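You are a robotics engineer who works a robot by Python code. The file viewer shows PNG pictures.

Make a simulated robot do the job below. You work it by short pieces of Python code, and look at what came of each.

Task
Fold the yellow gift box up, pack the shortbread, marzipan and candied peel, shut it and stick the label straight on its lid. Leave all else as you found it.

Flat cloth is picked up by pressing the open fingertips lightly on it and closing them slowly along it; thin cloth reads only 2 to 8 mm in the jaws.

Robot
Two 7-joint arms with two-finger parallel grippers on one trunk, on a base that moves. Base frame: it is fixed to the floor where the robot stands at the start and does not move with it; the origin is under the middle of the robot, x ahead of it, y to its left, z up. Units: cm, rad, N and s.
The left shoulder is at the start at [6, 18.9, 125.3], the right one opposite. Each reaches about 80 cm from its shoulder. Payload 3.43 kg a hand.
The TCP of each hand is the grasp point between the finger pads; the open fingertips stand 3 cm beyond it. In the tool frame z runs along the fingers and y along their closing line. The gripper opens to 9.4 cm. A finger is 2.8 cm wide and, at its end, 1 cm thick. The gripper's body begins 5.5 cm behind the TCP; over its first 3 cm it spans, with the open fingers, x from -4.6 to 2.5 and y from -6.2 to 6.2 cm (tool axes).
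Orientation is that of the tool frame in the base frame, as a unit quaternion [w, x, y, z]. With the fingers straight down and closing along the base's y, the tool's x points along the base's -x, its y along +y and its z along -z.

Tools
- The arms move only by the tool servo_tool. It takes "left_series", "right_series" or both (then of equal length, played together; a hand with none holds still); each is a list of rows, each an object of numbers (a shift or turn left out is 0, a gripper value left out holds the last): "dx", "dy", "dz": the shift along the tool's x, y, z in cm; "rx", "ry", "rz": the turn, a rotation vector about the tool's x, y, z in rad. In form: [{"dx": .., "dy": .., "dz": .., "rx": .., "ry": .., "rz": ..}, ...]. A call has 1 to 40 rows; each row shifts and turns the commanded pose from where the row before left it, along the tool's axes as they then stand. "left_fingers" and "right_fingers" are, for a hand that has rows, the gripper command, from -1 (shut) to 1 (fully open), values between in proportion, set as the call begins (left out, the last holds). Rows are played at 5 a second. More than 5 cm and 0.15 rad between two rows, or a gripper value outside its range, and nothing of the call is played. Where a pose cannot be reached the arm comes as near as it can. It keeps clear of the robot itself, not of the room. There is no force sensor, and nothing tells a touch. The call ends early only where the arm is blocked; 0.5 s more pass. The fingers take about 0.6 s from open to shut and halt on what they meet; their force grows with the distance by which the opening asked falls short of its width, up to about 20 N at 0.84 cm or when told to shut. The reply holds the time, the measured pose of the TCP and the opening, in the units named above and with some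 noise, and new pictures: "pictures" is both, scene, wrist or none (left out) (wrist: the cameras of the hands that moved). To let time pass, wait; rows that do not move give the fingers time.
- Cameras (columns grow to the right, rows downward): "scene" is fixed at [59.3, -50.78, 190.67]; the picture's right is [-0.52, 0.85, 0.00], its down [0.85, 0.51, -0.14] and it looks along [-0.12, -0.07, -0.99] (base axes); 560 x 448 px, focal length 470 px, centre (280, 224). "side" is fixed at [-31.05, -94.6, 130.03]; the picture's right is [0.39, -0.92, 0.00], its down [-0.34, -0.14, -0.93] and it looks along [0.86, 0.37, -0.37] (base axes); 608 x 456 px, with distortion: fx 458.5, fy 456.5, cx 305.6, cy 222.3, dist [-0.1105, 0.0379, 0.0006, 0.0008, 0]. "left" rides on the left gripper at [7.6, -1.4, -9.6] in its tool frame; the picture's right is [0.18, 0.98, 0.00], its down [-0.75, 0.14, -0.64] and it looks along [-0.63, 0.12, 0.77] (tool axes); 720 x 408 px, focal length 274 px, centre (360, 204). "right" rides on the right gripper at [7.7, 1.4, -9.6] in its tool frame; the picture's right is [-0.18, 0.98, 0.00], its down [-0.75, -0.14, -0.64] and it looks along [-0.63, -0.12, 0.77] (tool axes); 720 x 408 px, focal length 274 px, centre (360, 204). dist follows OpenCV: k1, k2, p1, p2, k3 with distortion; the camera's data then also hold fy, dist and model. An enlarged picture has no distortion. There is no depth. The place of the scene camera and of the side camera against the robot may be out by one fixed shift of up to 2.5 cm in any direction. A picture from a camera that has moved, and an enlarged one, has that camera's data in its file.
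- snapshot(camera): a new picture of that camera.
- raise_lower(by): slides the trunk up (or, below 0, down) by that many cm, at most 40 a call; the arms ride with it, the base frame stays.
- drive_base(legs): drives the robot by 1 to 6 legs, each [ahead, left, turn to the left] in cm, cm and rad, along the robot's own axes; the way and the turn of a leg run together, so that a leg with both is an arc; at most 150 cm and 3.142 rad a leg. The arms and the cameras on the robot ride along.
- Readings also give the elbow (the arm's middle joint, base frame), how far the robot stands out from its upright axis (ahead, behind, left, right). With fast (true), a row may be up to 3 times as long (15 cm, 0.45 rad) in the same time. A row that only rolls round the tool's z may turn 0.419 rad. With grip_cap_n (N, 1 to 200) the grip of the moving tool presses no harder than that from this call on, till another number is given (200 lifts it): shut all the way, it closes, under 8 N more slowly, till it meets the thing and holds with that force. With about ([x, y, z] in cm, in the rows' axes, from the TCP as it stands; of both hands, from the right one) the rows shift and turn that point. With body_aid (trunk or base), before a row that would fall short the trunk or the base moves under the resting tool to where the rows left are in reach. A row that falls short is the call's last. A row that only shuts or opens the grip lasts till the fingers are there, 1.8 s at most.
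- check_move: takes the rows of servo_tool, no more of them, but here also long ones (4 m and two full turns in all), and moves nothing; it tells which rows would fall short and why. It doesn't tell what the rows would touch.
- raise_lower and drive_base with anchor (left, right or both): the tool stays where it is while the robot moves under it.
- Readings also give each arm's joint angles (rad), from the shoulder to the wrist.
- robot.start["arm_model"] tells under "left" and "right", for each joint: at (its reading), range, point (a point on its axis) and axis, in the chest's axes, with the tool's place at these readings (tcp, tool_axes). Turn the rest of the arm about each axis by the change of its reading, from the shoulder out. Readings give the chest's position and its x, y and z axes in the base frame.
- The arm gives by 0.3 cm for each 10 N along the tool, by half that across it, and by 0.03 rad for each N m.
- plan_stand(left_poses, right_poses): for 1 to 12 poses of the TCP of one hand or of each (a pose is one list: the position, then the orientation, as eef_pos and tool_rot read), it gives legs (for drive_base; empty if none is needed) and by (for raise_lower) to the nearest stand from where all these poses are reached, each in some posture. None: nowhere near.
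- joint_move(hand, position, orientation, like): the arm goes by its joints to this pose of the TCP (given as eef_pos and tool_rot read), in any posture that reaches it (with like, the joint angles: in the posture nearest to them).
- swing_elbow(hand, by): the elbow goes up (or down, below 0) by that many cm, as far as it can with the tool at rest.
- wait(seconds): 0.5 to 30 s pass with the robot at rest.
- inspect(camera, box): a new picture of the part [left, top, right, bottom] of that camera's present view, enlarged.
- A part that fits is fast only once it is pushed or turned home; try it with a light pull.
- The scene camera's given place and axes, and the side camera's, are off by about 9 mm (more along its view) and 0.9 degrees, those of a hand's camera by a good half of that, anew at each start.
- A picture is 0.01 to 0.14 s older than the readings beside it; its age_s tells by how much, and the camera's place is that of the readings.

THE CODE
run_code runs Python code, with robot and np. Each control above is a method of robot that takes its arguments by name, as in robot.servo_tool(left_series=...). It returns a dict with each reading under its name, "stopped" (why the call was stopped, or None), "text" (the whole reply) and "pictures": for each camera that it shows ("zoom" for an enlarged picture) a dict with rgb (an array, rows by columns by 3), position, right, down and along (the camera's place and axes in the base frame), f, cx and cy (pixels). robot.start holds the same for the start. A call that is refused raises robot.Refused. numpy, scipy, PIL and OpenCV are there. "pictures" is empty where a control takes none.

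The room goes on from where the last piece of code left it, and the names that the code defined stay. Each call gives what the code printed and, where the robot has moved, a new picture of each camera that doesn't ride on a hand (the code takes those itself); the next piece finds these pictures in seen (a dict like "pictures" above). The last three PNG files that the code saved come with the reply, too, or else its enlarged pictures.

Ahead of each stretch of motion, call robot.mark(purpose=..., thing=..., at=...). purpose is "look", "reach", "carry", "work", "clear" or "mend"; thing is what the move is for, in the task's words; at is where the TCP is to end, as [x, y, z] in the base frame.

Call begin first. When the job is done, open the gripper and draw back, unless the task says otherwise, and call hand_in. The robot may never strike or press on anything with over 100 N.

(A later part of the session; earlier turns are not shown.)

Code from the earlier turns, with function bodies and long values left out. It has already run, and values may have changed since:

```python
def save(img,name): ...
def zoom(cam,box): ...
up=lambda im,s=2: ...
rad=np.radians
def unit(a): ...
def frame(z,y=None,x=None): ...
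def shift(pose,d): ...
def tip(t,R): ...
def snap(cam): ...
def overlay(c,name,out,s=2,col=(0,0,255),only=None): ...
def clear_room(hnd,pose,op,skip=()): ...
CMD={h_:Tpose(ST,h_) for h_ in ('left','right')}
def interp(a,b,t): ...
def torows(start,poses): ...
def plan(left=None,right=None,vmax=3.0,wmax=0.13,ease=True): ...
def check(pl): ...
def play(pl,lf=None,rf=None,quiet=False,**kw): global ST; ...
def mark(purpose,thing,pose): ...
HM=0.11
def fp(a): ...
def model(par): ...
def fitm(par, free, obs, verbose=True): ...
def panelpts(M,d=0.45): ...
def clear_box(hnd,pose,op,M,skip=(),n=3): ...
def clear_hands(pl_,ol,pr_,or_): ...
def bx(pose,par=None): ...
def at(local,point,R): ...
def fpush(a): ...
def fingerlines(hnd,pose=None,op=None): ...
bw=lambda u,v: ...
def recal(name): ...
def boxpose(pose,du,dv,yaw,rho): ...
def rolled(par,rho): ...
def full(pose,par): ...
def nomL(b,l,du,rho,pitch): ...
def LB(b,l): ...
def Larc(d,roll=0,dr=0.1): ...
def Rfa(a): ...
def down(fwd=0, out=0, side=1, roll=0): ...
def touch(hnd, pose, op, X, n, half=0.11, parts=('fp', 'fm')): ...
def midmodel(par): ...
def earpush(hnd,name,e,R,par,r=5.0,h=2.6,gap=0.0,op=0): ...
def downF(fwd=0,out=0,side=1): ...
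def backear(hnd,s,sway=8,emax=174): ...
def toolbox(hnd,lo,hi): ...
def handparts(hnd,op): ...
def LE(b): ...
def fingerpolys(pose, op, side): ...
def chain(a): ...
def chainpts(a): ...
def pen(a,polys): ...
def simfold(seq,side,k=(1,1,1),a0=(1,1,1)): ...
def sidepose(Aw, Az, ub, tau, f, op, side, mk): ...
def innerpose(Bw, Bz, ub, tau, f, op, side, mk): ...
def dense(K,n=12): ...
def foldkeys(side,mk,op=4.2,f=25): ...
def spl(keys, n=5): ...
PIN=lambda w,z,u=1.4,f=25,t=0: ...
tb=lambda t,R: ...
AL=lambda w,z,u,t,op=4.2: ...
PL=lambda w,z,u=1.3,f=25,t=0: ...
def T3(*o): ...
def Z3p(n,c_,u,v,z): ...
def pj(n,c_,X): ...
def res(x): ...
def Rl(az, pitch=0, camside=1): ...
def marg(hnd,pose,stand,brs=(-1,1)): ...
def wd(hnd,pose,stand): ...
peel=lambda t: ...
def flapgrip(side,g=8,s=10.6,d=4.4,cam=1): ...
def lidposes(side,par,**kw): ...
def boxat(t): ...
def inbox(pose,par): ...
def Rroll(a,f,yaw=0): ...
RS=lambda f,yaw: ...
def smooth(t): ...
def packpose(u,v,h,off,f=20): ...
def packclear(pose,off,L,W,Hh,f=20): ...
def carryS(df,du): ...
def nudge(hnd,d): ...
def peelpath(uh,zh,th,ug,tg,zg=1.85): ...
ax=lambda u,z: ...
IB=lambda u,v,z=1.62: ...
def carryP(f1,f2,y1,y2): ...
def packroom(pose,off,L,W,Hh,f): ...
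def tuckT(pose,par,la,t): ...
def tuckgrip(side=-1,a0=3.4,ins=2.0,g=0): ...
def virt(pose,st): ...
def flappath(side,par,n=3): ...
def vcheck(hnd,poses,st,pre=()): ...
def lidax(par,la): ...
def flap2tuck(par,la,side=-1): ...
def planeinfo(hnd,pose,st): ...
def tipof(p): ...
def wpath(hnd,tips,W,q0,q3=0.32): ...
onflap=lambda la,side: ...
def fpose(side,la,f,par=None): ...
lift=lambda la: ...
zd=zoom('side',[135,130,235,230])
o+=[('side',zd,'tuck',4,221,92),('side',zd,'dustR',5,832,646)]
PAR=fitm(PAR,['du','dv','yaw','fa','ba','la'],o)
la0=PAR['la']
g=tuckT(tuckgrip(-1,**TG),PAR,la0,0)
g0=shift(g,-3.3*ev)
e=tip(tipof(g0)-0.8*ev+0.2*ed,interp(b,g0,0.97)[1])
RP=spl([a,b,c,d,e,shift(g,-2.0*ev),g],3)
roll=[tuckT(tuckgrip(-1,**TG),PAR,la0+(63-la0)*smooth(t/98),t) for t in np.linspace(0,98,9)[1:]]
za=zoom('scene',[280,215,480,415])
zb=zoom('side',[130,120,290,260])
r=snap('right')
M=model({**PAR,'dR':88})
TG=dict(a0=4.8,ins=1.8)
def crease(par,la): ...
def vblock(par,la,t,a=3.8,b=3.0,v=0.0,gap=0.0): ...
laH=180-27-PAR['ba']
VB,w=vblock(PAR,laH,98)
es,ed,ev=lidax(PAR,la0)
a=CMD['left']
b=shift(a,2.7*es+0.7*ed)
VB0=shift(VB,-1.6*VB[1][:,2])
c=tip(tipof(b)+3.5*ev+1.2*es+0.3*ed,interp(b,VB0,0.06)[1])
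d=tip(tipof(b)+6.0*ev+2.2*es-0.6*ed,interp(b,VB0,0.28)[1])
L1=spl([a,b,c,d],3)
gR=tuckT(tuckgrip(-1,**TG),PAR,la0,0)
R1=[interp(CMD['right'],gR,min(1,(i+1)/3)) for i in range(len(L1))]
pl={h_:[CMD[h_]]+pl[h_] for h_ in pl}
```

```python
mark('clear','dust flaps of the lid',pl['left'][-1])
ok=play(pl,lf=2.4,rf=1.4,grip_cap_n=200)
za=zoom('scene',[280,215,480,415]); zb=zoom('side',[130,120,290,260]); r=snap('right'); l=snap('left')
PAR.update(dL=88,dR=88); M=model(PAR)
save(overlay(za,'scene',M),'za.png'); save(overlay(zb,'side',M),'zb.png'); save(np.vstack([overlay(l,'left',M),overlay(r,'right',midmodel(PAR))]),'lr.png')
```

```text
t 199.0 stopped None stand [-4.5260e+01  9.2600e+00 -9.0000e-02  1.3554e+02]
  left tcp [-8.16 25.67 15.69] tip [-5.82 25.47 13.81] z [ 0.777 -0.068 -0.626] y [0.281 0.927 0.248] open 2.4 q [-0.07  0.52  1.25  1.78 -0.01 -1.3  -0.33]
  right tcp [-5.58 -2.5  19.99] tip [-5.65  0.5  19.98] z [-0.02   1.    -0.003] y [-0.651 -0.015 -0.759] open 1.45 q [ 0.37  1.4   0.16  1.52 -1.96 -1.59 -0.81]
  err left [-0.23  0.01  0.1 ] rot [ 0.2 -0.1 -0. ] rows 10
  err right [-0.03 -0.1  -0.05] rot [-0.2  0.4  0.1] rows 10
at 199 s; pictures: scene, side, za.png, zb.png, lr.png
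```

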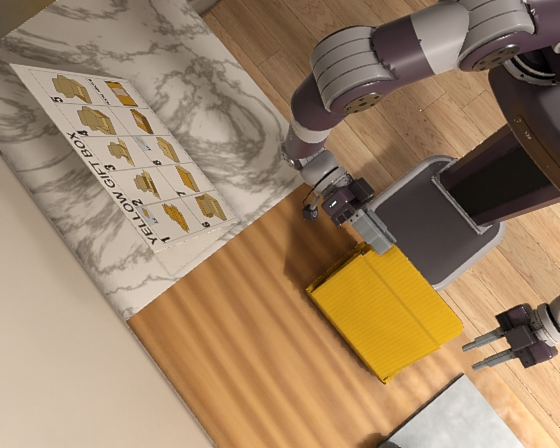

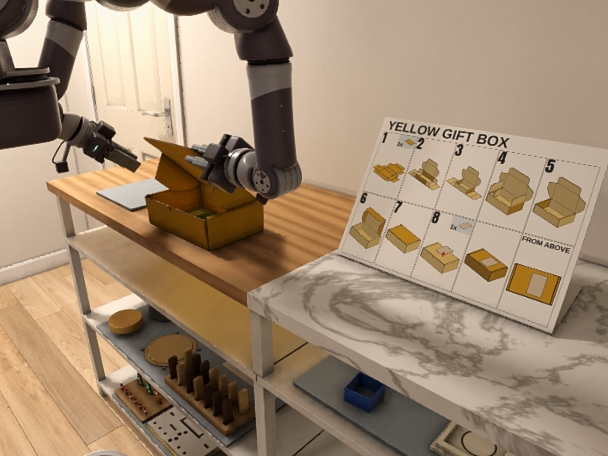

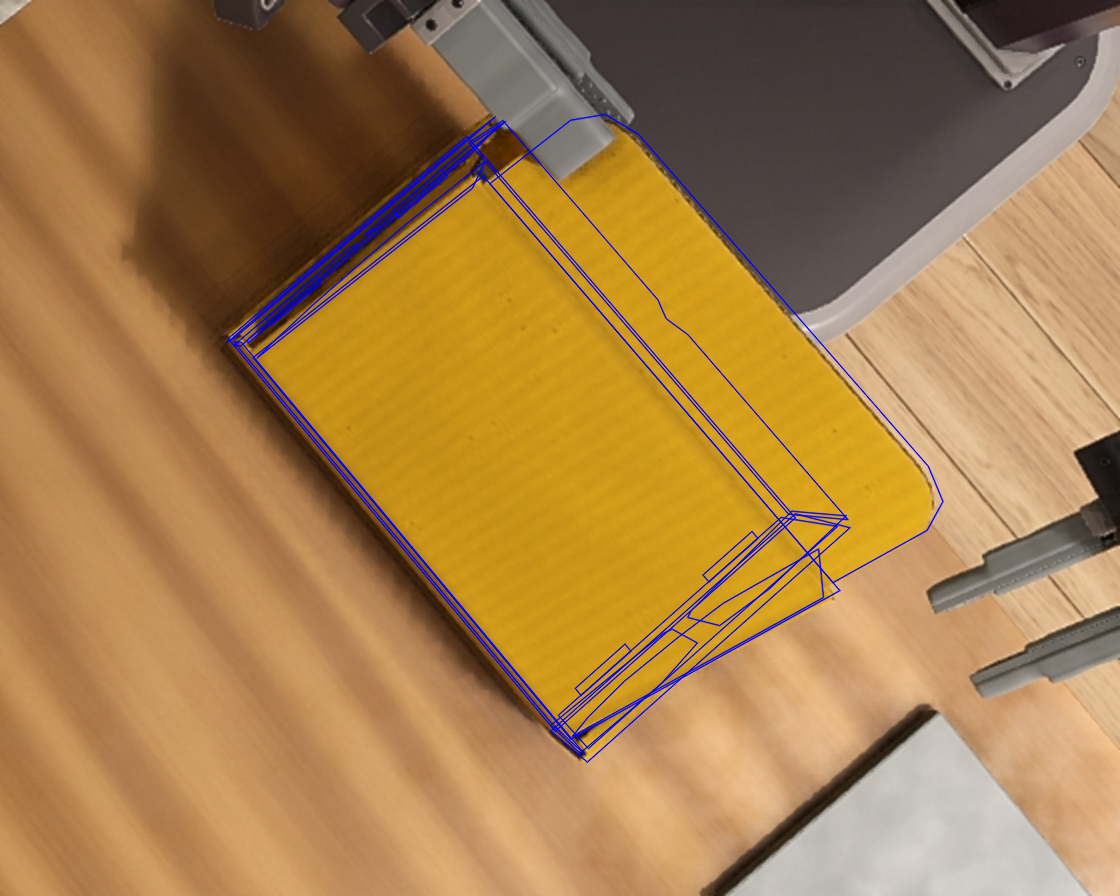

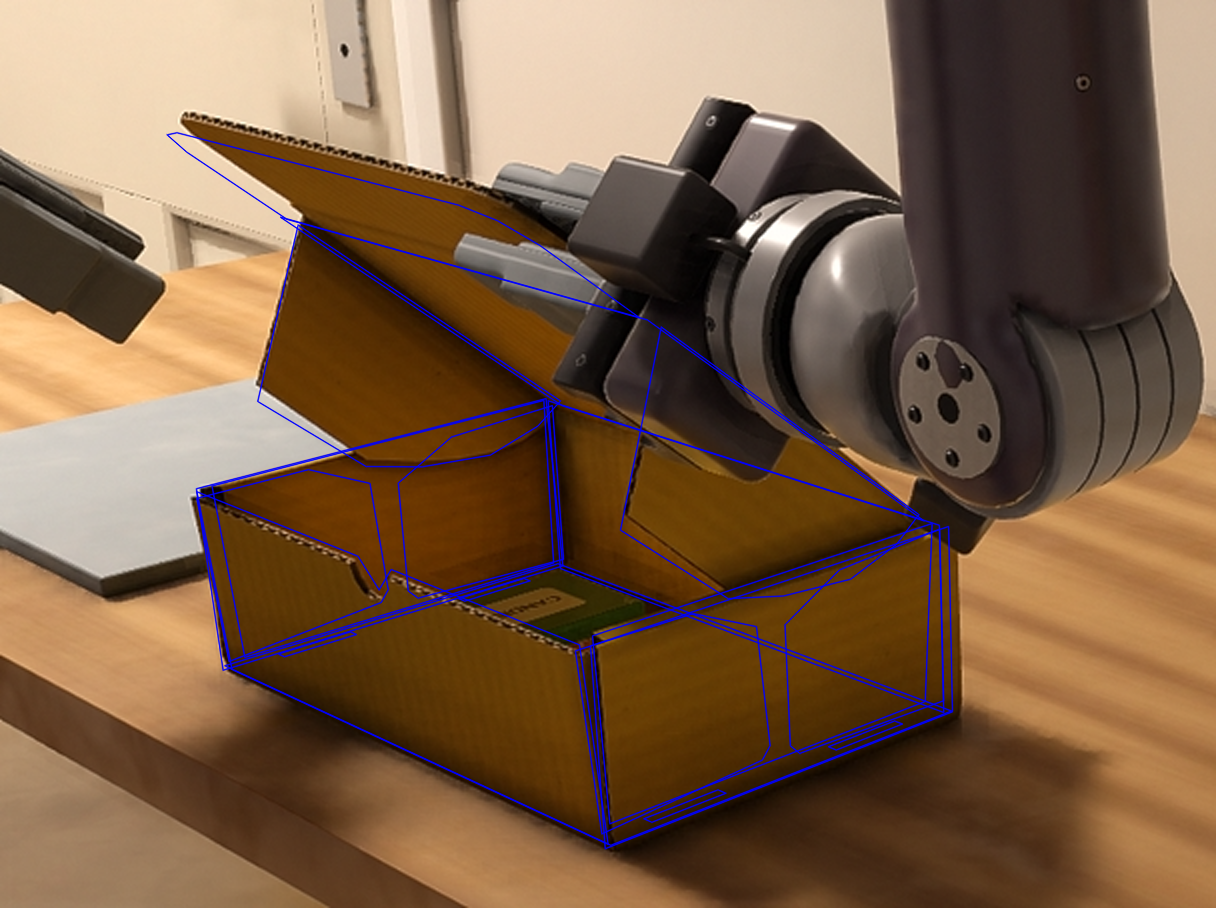

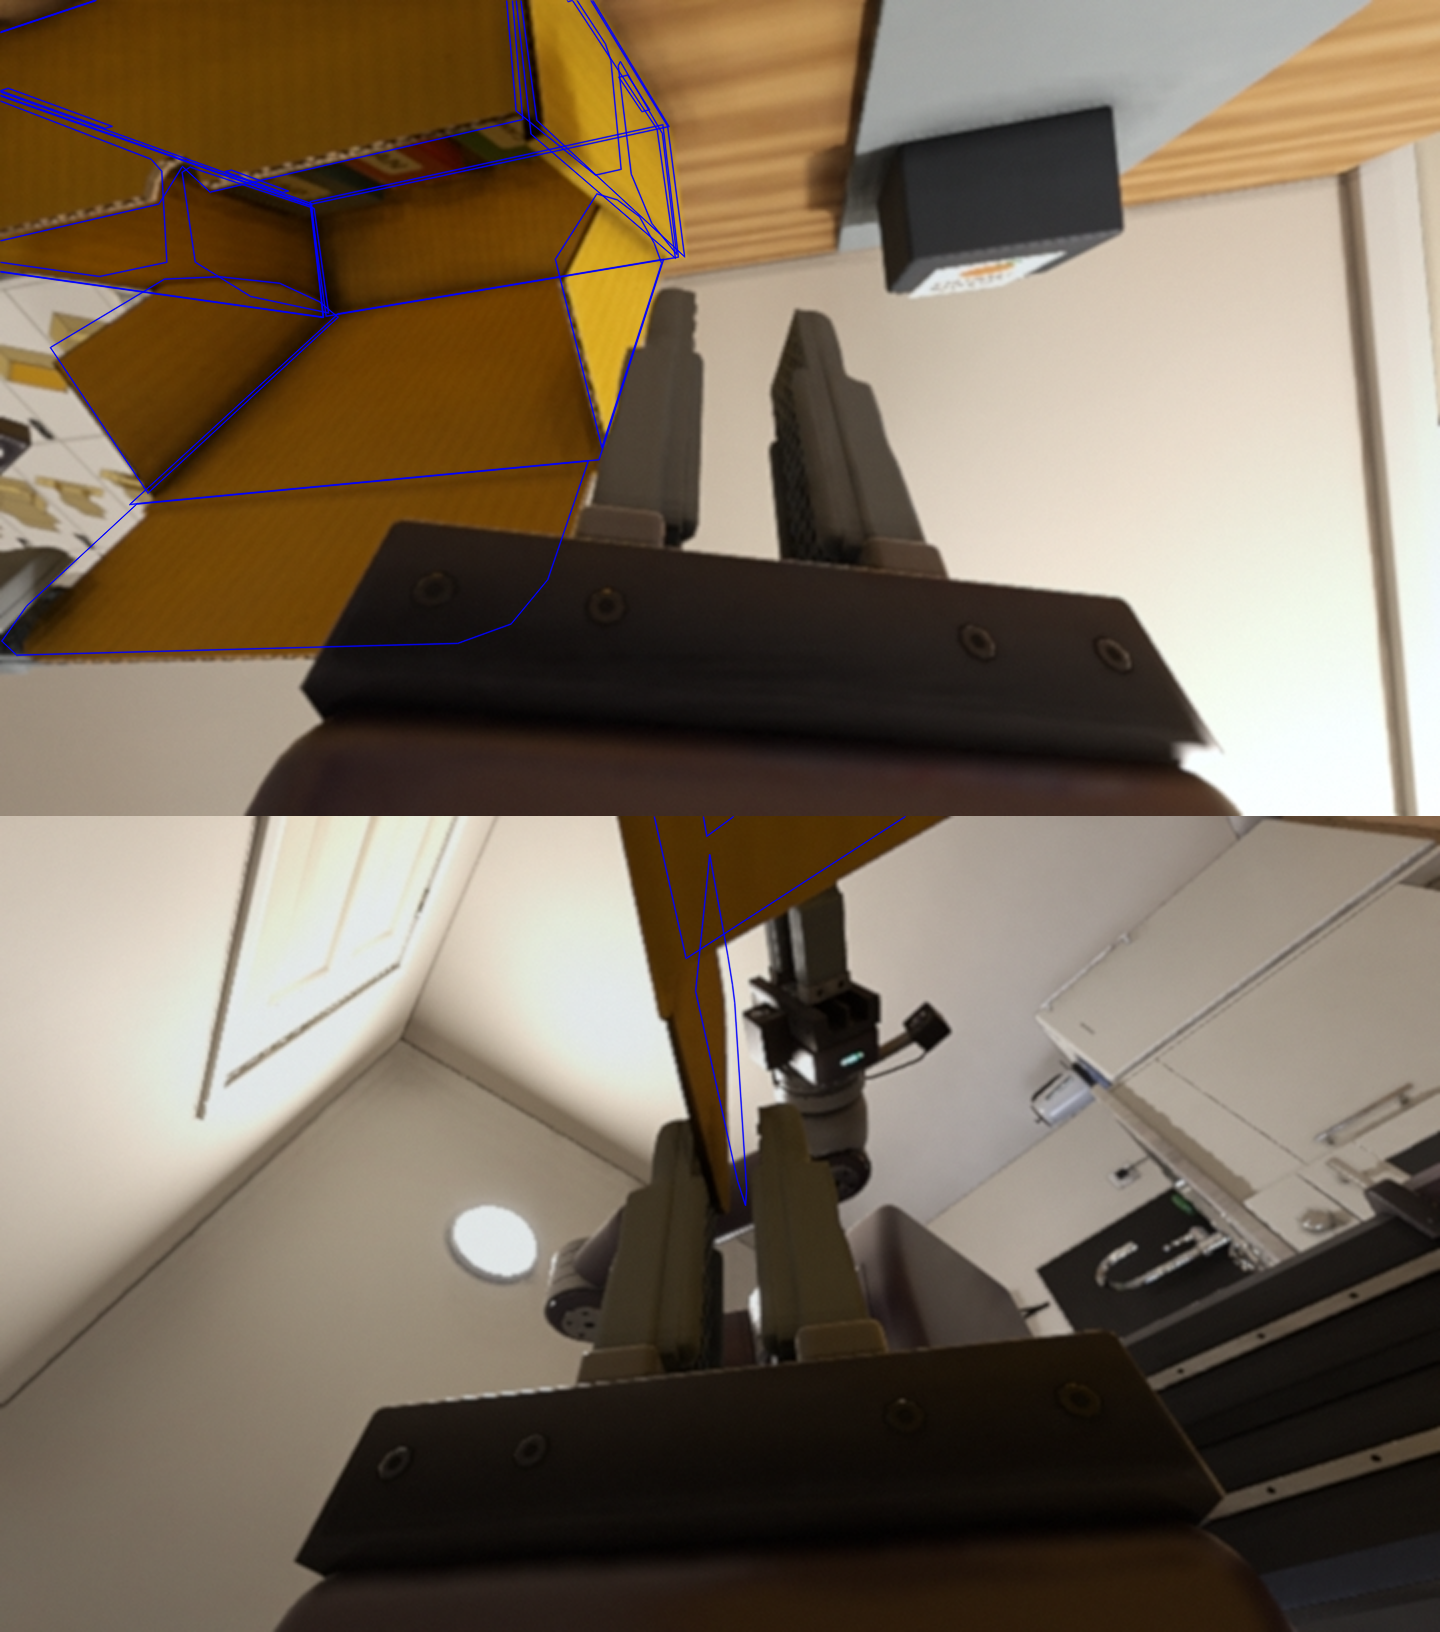

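```python
nudge('right',[0.0,-0.11,-0.02]); nudge('left',[-0.1,0,0.05])
es,ed,ev=lidax(PAR,la0); r_=tipof(CMD['right'])-crease(PAR,la0); TG=dict(a0=float(r_@es),ins=float(r_@ev+10.25)); print(TG,r_@ed)
n=17; w_=np.r_[0.5,np.ones(n-3),0.7,0.35]; sN=np.cumsum(w_)/w_.sum()
T_=[0,0]+list(98*sN); LA=[la0,la0]+list(la0+(laH-la0)*smooth(sN*1.0))
Rr=[tuckT(tuckgrip(-1,**TG),PAR,l_,t_) for l_,t_ in zip(LA,T_)]
VB,wV=vblock(PAR,laH,98); zV=VB[1][:,2]
k0=CMD['left']; k1=tip(tipof(VB)-4.0*zV+15.5*ev,interp(k0,VB,0.62)[1]); k2=tip(tipof(VB)-4.2*zV+8.5*ev,interp(k0,VB,0.95)[1]); k3=shift(VB,-2.8*zV+1.8*ev); k4=shift(VB,-1.3*zV)
Ll=plan(left=spl([k0,k1,k2,k3,k4],4),vmax=1.7,wmax=0.105)['left']; print(len(Ll),len(Rr))
N=max(len(Ll),len(Rr)+1); Ll=[CMD['left']]*(N-len(Ll))+Ll
while len(Rr)<N: Rr.append(Rr[-1]); T_.append(T_[-1]); LA.append(LA[-1])
for i in range(N):
    Mi=midmodel({**PAR,'tk':T_[i],'la':LA[i]})
    print(i,round(T_[i]),round(LA[i]),tipof(Ll[i]).round(1),clear_box('left',Ll[i],wV,Mi,n=1),clear_box('right',Rr[i],0.22,Mi,skip=(('f','tuck'),),n=2),clear_room('right',Rr[i],0.2),clear_hands(Ll[i],wV,Rr[i],0.2))
pl={'left':Ll,'right':Rr}; r=check(pl)
```

```text
{'a0': 4.788674602322918, 'ins': 1.690019904777273} 0.016616679038105934
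19 19
0 0 51 [-5.7 25.5 13.8] [(3.5, 'fm', 'dustL')] [(3.4, 'fm', 'lid'), (3.4, 'fp', 'lid')] (10.7, 'cam', 'table') (20.9, 'body', 'fp')
1 0 51 [-5.7 25.5 13.9] [(3.6, 'fm', 'dustL')] [(3.4, 'fm', 'lid'), (3.4, 'fp', 'lid')] (10.7, 'cam', 'table') (21.0, 'body', 'fp')
2 3 51 [-5.7 25.7 14.1] [(3.9, 'fm', 'dustL')] [(3.4, 'fm', 'lid'), (3.4, 'fp', 'lid')] (10.82, 'cam', 'table') (21.3, 'body', 'fp')
3 9 51 [-5.6 25.8 14.3] [(4.2, 'fm', 'dustL')] [(3.4, 'fm', 'lid'), (3.4, 'fp', 'lid')] (11.03, 'cam', 'table') (21.6, 'body', 'fp')
4 16 52 [-5.6 25.9 14.5] [(4.5, 'fm', 'dustL')] [(3.4, 'fm', 'lid'), (3.4, 'fp', 'lid')] (11.23, 'cam', 'table') (21.8, 'body', 'fp')
5 22 53 [-5.6 25.8 14.7] [(4.3, 'fm', 'tuck')] [(3.4, 'fm', 'lid'), (3.4, 'fp', 'lid')] (11.44, 'cam', 'card1') (21.9, 'body', 'fm')
6 28 54 [-5.6 25.6 14.9] [(3.9, 'fm', 'tuck')] [(3.4, 'fm', 'lid'), (3.4, 'fp', 'lid')] (11.45, 'cam', 'card1') (22.0, 'body', 'fm')
7 35 55 [-5.6 25.1 15. ] [(3.4, 'fm', 'tuck')] [(3.4, 'fm', 'lid'), (3.4, 'fp', 'lid')] (11.13, 'wrist', 'table') (21.6, 'cube', 'fm')
8 41 56 [-5.6 24.6 15.1] [(2.8, 'fm', 'tuck')] [(3.2, 'fp', 'dustR'), (3.4, 'fm', 'lid')] (10.2, 'body', 'table') (21.2, 'cube', 'fm')
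9 47 57 [-5.6 23.3 15.3] [(1.6, 'fm', 'tuck')] [(2.9, 'fp', 'dustR'), (3.4, 'fm', 'lid')] (9.09, 'body', 'table') (20.2, 'cube', 'fm')
10 54 58 [-5.6 21.7 15.4] [(0.4, 'fm', 'tuck')] [(2.6, 'fp', 'dustR'), (3.4, 'fm', 'lid')] (8.09, 'body', 'table') (19.0, 'cube', 'fm')
11 60 60 [-5.6 20.1 15.4] [(1.0, 'fm', 'tuck')] [(2.2, 'fp', 'dustR'), (3.3, 'fm', 'dustR')] (7.22, 'body', 'table') (17.7, 'fm', 'fm')
12 66 61 [-5.6 18.6 15.4] [(1.7, 'fm', 'tuck')] [(1.9, 'fp', 'dustR'), (2.9, 'fp', 'front')] (6.5, 'body', 'table') (16.3, 'fm', 'fm')
13 72 62 [-5.5 17.  15.3] [(1.8, 'fp', 'lid')] [(1.5, 'fp', 'dustR'), (2.0, 'fp', 'front')] (5.95, 'body', 'table') (15.0, 'fm', 'fm')
14 79 63 [-5.4 15.4 15.1] [(2.0, 'fp', 'lid')] [(1.1, 'fp', 'dustR'), (1.3, 'fp', 'front')] (5.51, 'wrist', 'table') (13.4, 'fm', 'fm')
15 85 63 [-5.3 13.8 14.9] [(2.0, 'fp', 'lid')] [(0.7, 'fp', 'dustR'), (0.8, 'fp', 'inR')] (5.02, 'wrist', 'table') (11.9, 'fm', 'fm')
16 91 64 [-5.  12.2 14.6] [(1.9, 'fp', 'lid')] [(0.4, 'fp', 'dustR'), (0.5, 'fp', 'inR')] (4.63, 'wrist', 'table') (10.4, 'fm', 'fm')
17 96 64 [-4.7 10.7 14. ] [(1.6, 'fp', 'lid')] [(0.4, 'fp', 'dustR'), (0.4, 'fp', 'inR')] (4.45, 'wrist', 'table') (9.0, 'fm', 'fm')
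18 98 64 [-4.2  9.5 13.2] [(1.1, 'fp', 'lid')] [(0.3, 'fp', 'dustR'), (0.4, 'fp', 'inR')] (4.39, 'wrist', 'table') (7.6, 'fm', 'fm')
19 98 64 [-4.   9.1 12.8] [(0.8, 'fp', 'lid')] [(0.3, 'fp', 'dustR'), (0.4, 'fp', 'inR')] (4.39, 'wrist', 'table') (7.2, 'fm', 'fm')
check: every row is in reach
at 199 s; pictures: scene, side
```

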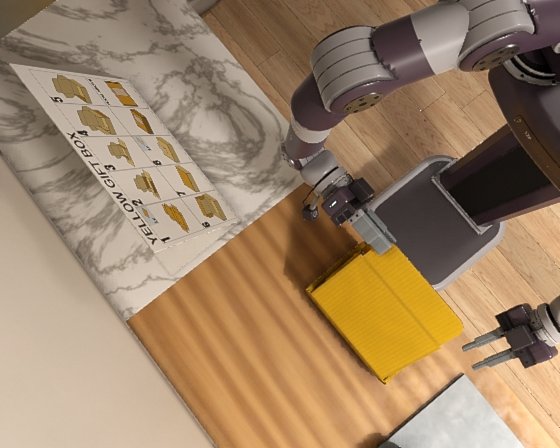

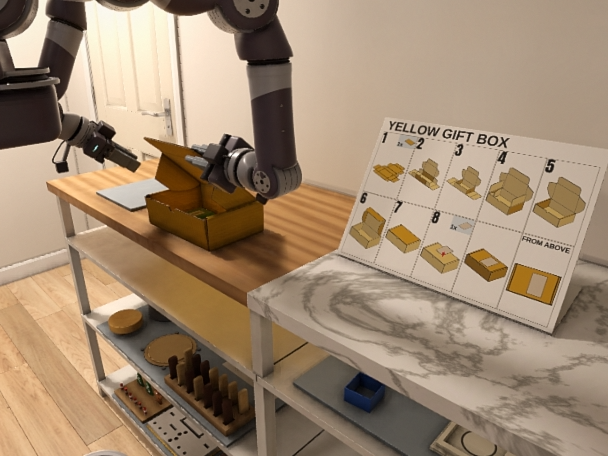

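```python
Ll=plan(left=spl([k0,k1,k2,k3,k4],4),vmax=1.9,wmax=0.075)['left']; print(len(Ll))
N=max(len(Ll),22); Ll=[CMD['left']]*(N-len(Ll))+Ll
while len(Rr)<N: Rr.append(Rr[-1]); T_.append(T_[-1]); LA.append(LA[-1])
cl=[min(clear_box('left',Ll[i],wV,midmodel({**PAR,'tk':T_[max(0,i-k)],'la':LA[max(0,i-k)]}),n=1)[0][0] for k in (0,1)) for i in range(N)]; print(cl)
pl={'left':Ll,'right':Rr}; r=check(pl)
if min(cl[:-2])>=1.0 and r['text'].startswith('every'):
    mark('work','tuck of the lid',Rr[-1]); ok=play(pl,lf=wV,rf=0)
    za=zoom('scene',[280,215,480,415]); zb=zoom('side',[130,140,280,260]); r=snap('right'); l=snap('left')
    PAR.update(la=laH,tk=98); M=midmodel(PAR)
    save(overlay(za,'scene',M),'za.png'); save(overlay(zb,'side',M),'zb.png'); save(np.vstack([overlay(l,'left',M),overlay(r,'right',M)]),'lr.png')
```

```text
22
[3.6, 3.8, 4.0, 4.2, 4.4, 4.3, 3.9, 3.6, 3.2, 2.8, 2.4, 1.7, 1.2, 1.7, 2.0, 2.1, 2.2, 2.2, 2.0, 1.7, 1.1, 0.8]
check: every row is in reach
t 204.6 stopped None stand [-4.5390e+01  9.1200e+00 -9.0000e-02  1.3501e+02]
  left tcp [-5.37  9.03 15.49] tip [-3.91  9.06 12.87] z [ 0.486  0.007 -0.874] y [0.874 0.016 0.486] open 4.63 q [-0.67  0.62  0.7   1.76  0.76 -0.47 -1.64]
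  right tcp [-5.36 -2.56  9.55] tip [-5.43  0.44  9.55] z [-0.024  1.    -0.001] y [ 0.944  0.022 -0.33 ] open 0.2 q [ 0.37  1.71  0.23  1.04 -1.96 -1.63 -2.66]
  err left [ 0.07 -0.01  0.08] rot [-0.1  0.4 -0.1] rows 22
  err right [-0.01 -0.05  0.  ] rot [-0.1  0.3  0.3] rows 22
at 205 s; pictures: scene, side, za.png, zb.png, lr.png
```

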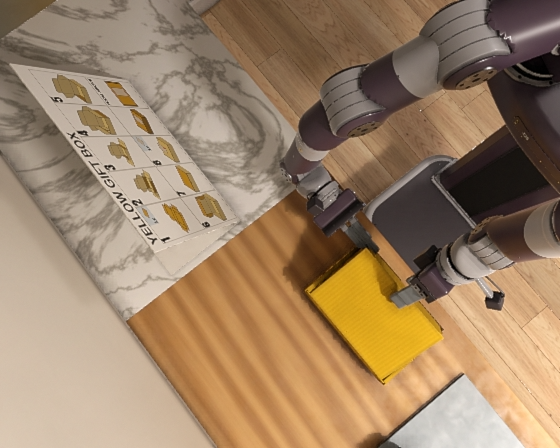

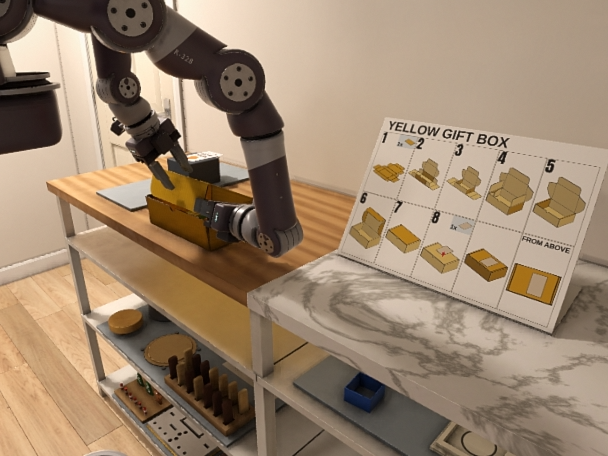

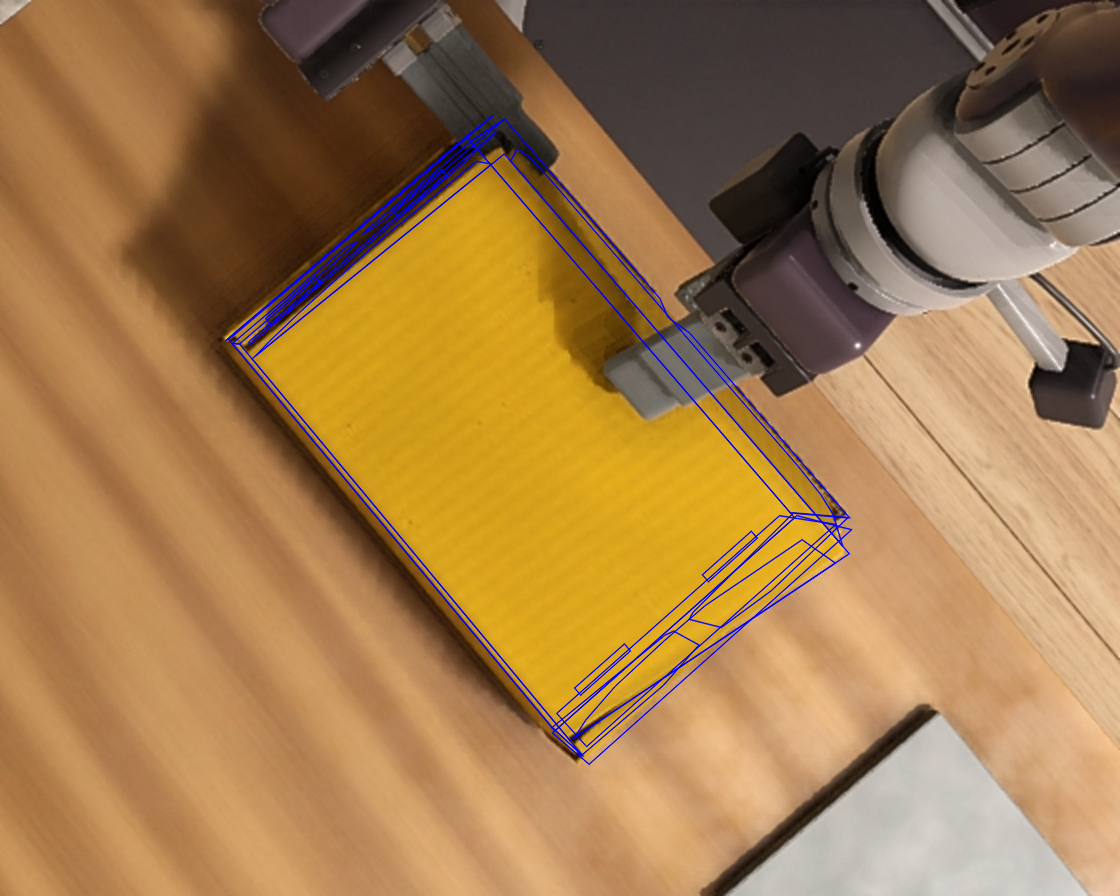

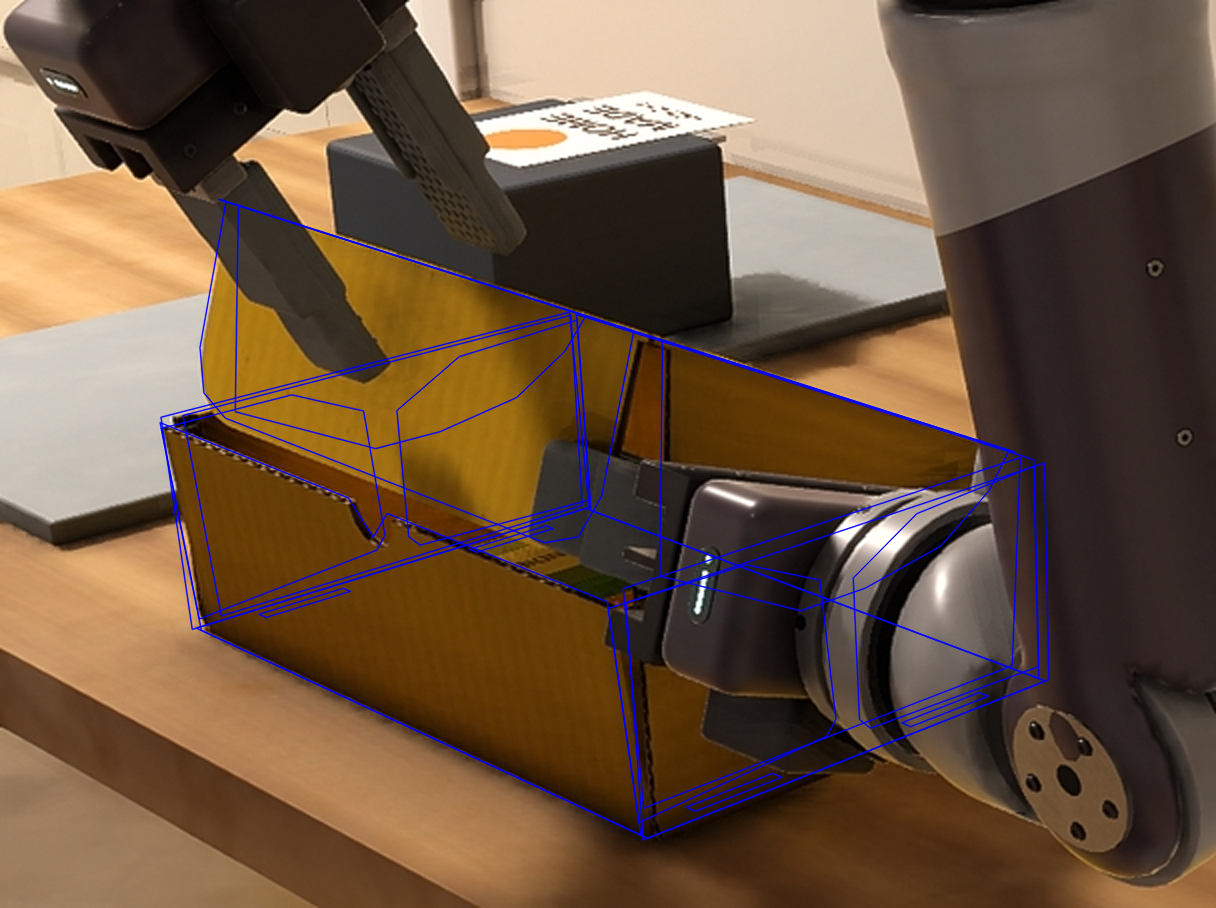

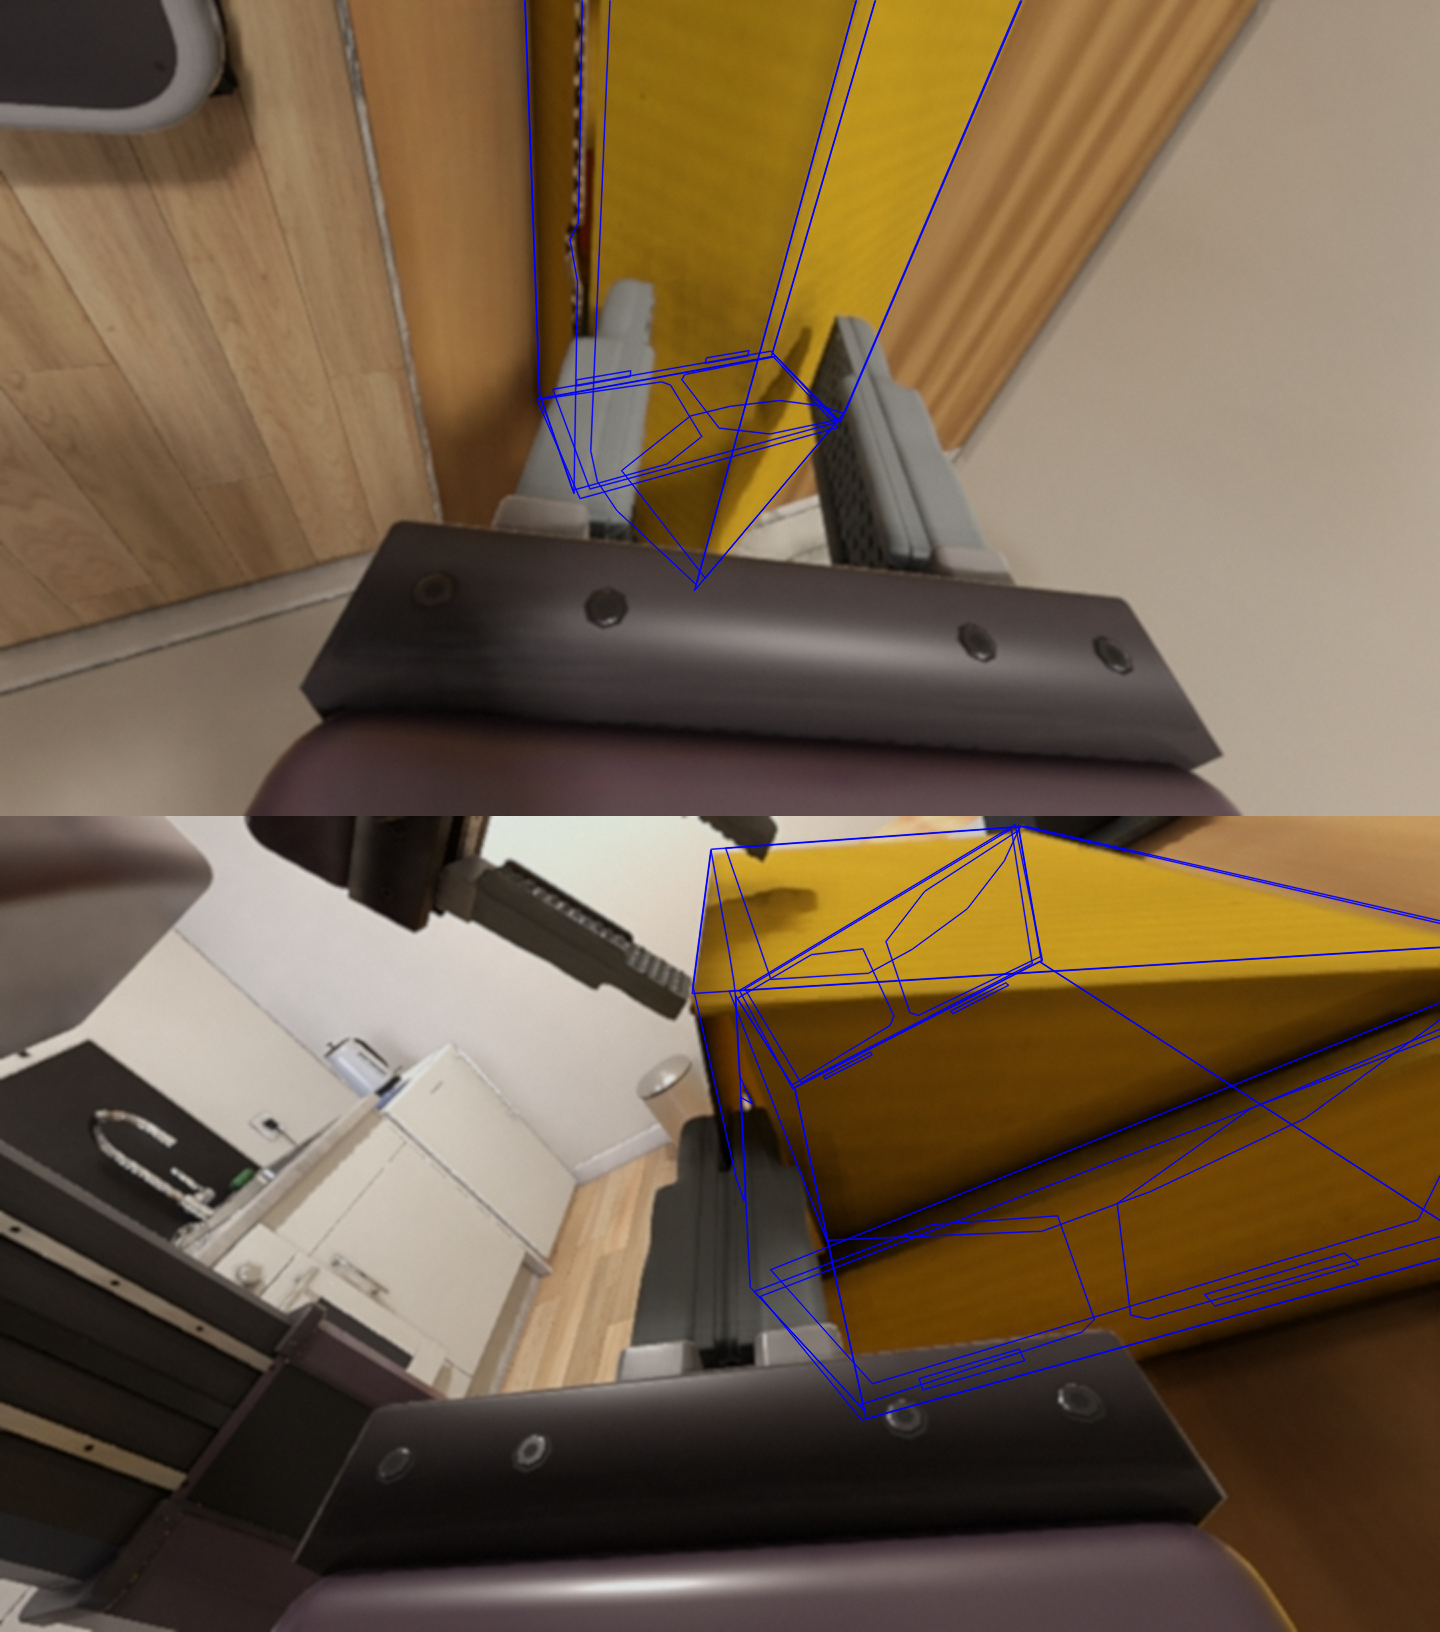

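```python
nudge('left',[0.07,0,0.05])
pl=plan(left=[VB],vmax=0.8); mark('reach','tuck of the lid',VB); ok=play(pl)
zb0=zoom('side',[130,140,280,260]); r0=snap('right'); l0=snap('left')
save(up(zb0['rgb'],2),'zb.png'); save(np.vstack([up(l0['rgb'],2),up(r0['rgb'],2)]),'lr.png')
```

```text
t 205.5 stopped None stand [-4.5370e+01  9.1300e+00 -9.0000e-02  1.3501e+02]
  left tcp [-4.91  9.12 14.35] tip [-3.45  9.15 11.73] z [ 0.487  0.008 -0.874] y [0.873 0.015 0.487] open 4.63 q [-0.66  0.67  0.7   1.72  0.74 -0.47 -1.64]
  right tcp [-5.38 -2.55  9.54] tip [-5.43  0.45  9.54] z [-0.019  1.    -0.002] y [ 0.943  0.018 -0.331] open 0.2 q [ 0.37  1.71  0.23  1.04 -1.96 -1.63 -2.66]
  err left [-0.12  0.06  0.07] rot [-0.   0.3 -0.1] rows 3
at 205 s; pictures: scene, side, zb.png, lr.png
```

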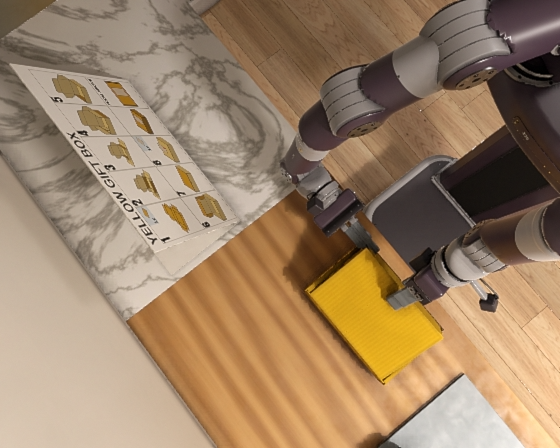

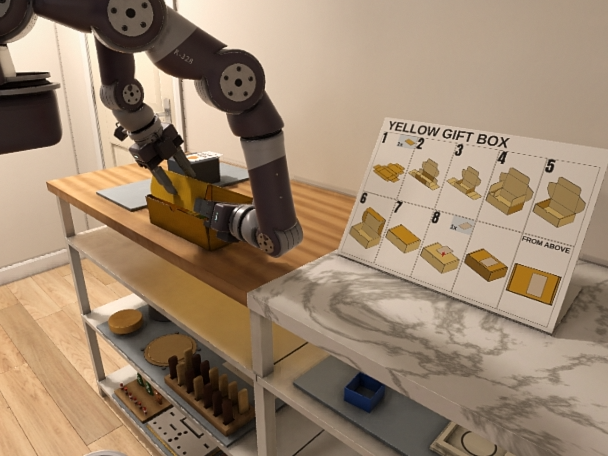

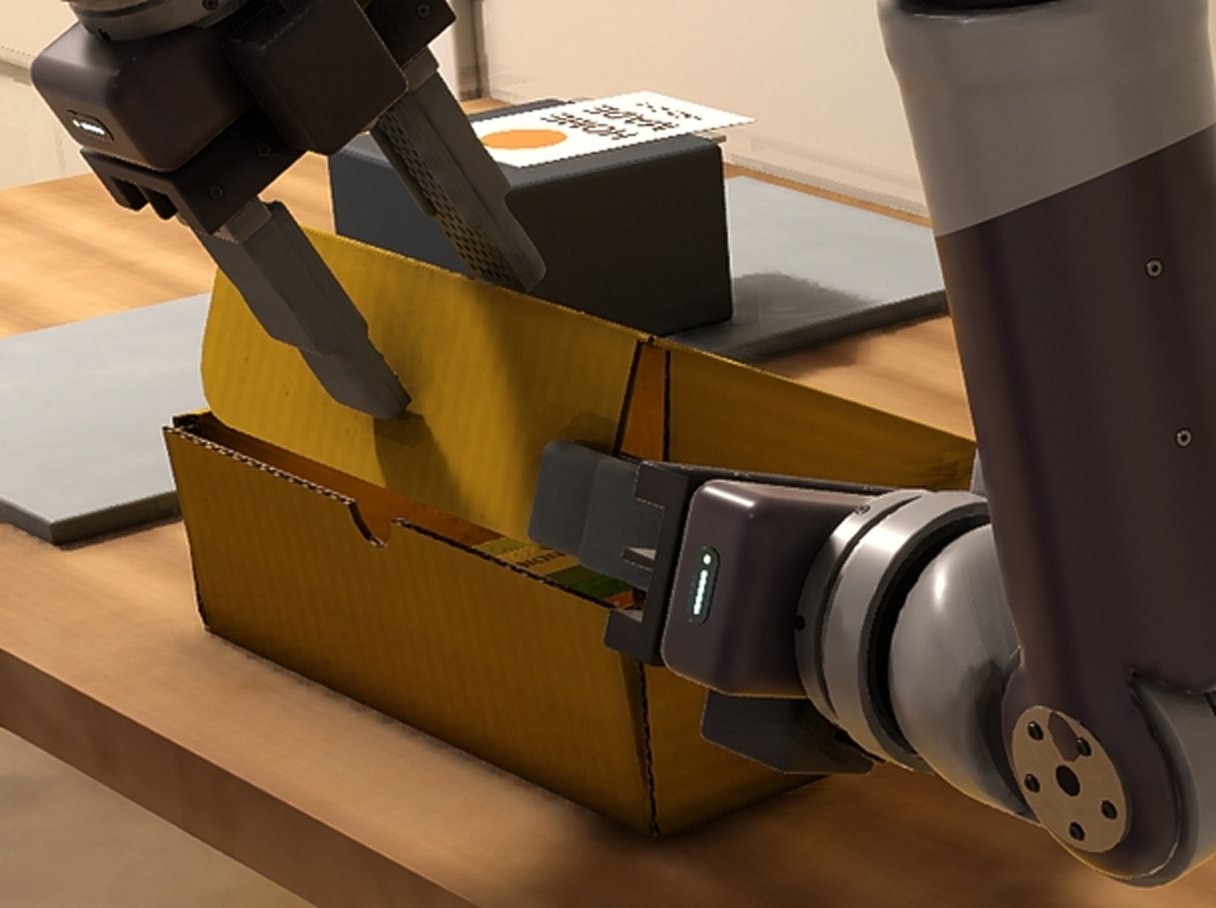

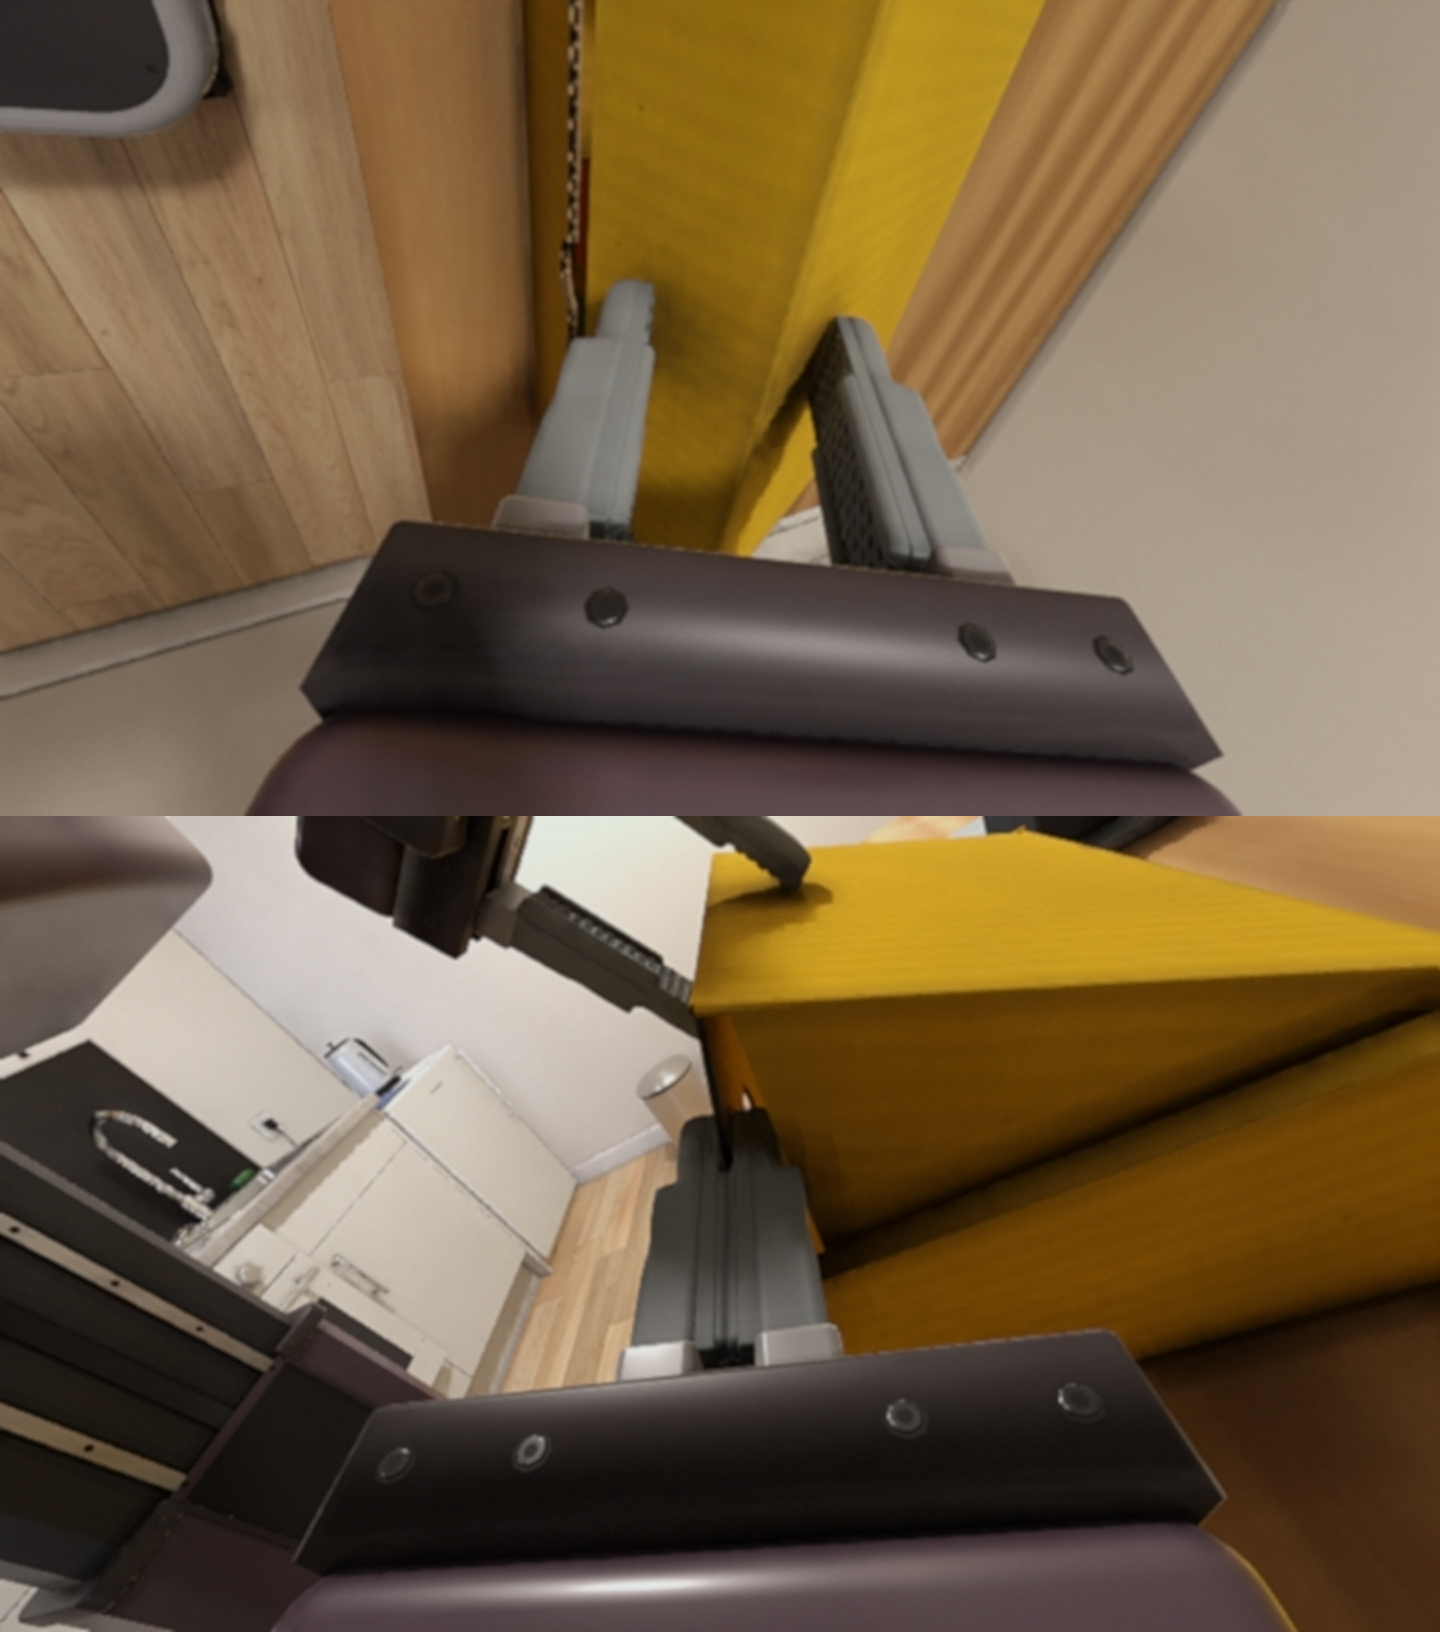

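```python
es,ed,ev=lidax(PAR,laH); tn=es*np.sin(rad(98))-ed*np.cos(rad(98))
a=CMD['right']; up_=np.array([0,0,1.])
Rr=[shift(a,0.15*tn),shift(a,0.2*tn),shift(a,0.2*tn-0.7*ev),shift(a,0.2*tn-2.0*ev+0.05*up_),shift(a,0.2*tn-3.6*ev+0.5*up_),shift(a,0.2*tn-4.8*ev+1.2*up_),shift(a,0.2*tn-5.2*ev+1.5*up_)]
Ll=[shift(CMD['left'],-0.25*es)]*len(Rr)
pl={'left':Ll,'right':Rr}; r=check(pl)
if r['text'].startswith('every'):
    mark('clear','tuck of the lid',Rr[-1]); ok=play(pl,rf=0.9)
za=zoom('scene',[280,215,480,415]); zb=zoom('side',[130,140,280,260]); r=snap('right'); l=snap('left')
save(overlay(za,'scene',M),'za.png'); save(overlay(zb,'side',M),'zb.png'); save(np.vstack([up(l['rgb']),overlay(r,'right',M)]),'lr.png')
```

```text
check: every row is in reach
t 207.1 stopped None stand [-4.5430e+01  9.1000e+00 -9.0000e-02  1.3501e+02]
  left tcp [-4.73  9.07 14.31] tip [-3.28  9.08 11.69] z [ 0.485  0.004 -0.875] y [0.875 0.013 0.485] open 4.68 q [-0.66  0.68  0.7   1.71  0.74 -0.47 -1.64]
  right tcp [-5.46 -7.87 11.21] tip [-5.53 -4.87 11.2 ] z [-0.021  1.    -0.003] y [ 0.943  0.019 -0.331] open 0.81 q [ 0.5   1.68  0.22  1.03 -2.08 -1.68 -2.61]
  err left [-0.16  0.    0.15] rot [-0.2  0.4 -0.3] rows 7
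  err right [-0.02 -0.15  0.1 ] rot [-0.2  0.3  0.1] rows 7
at 207 s; pictures: scene, side, za.png, zb.png, lr.png
```

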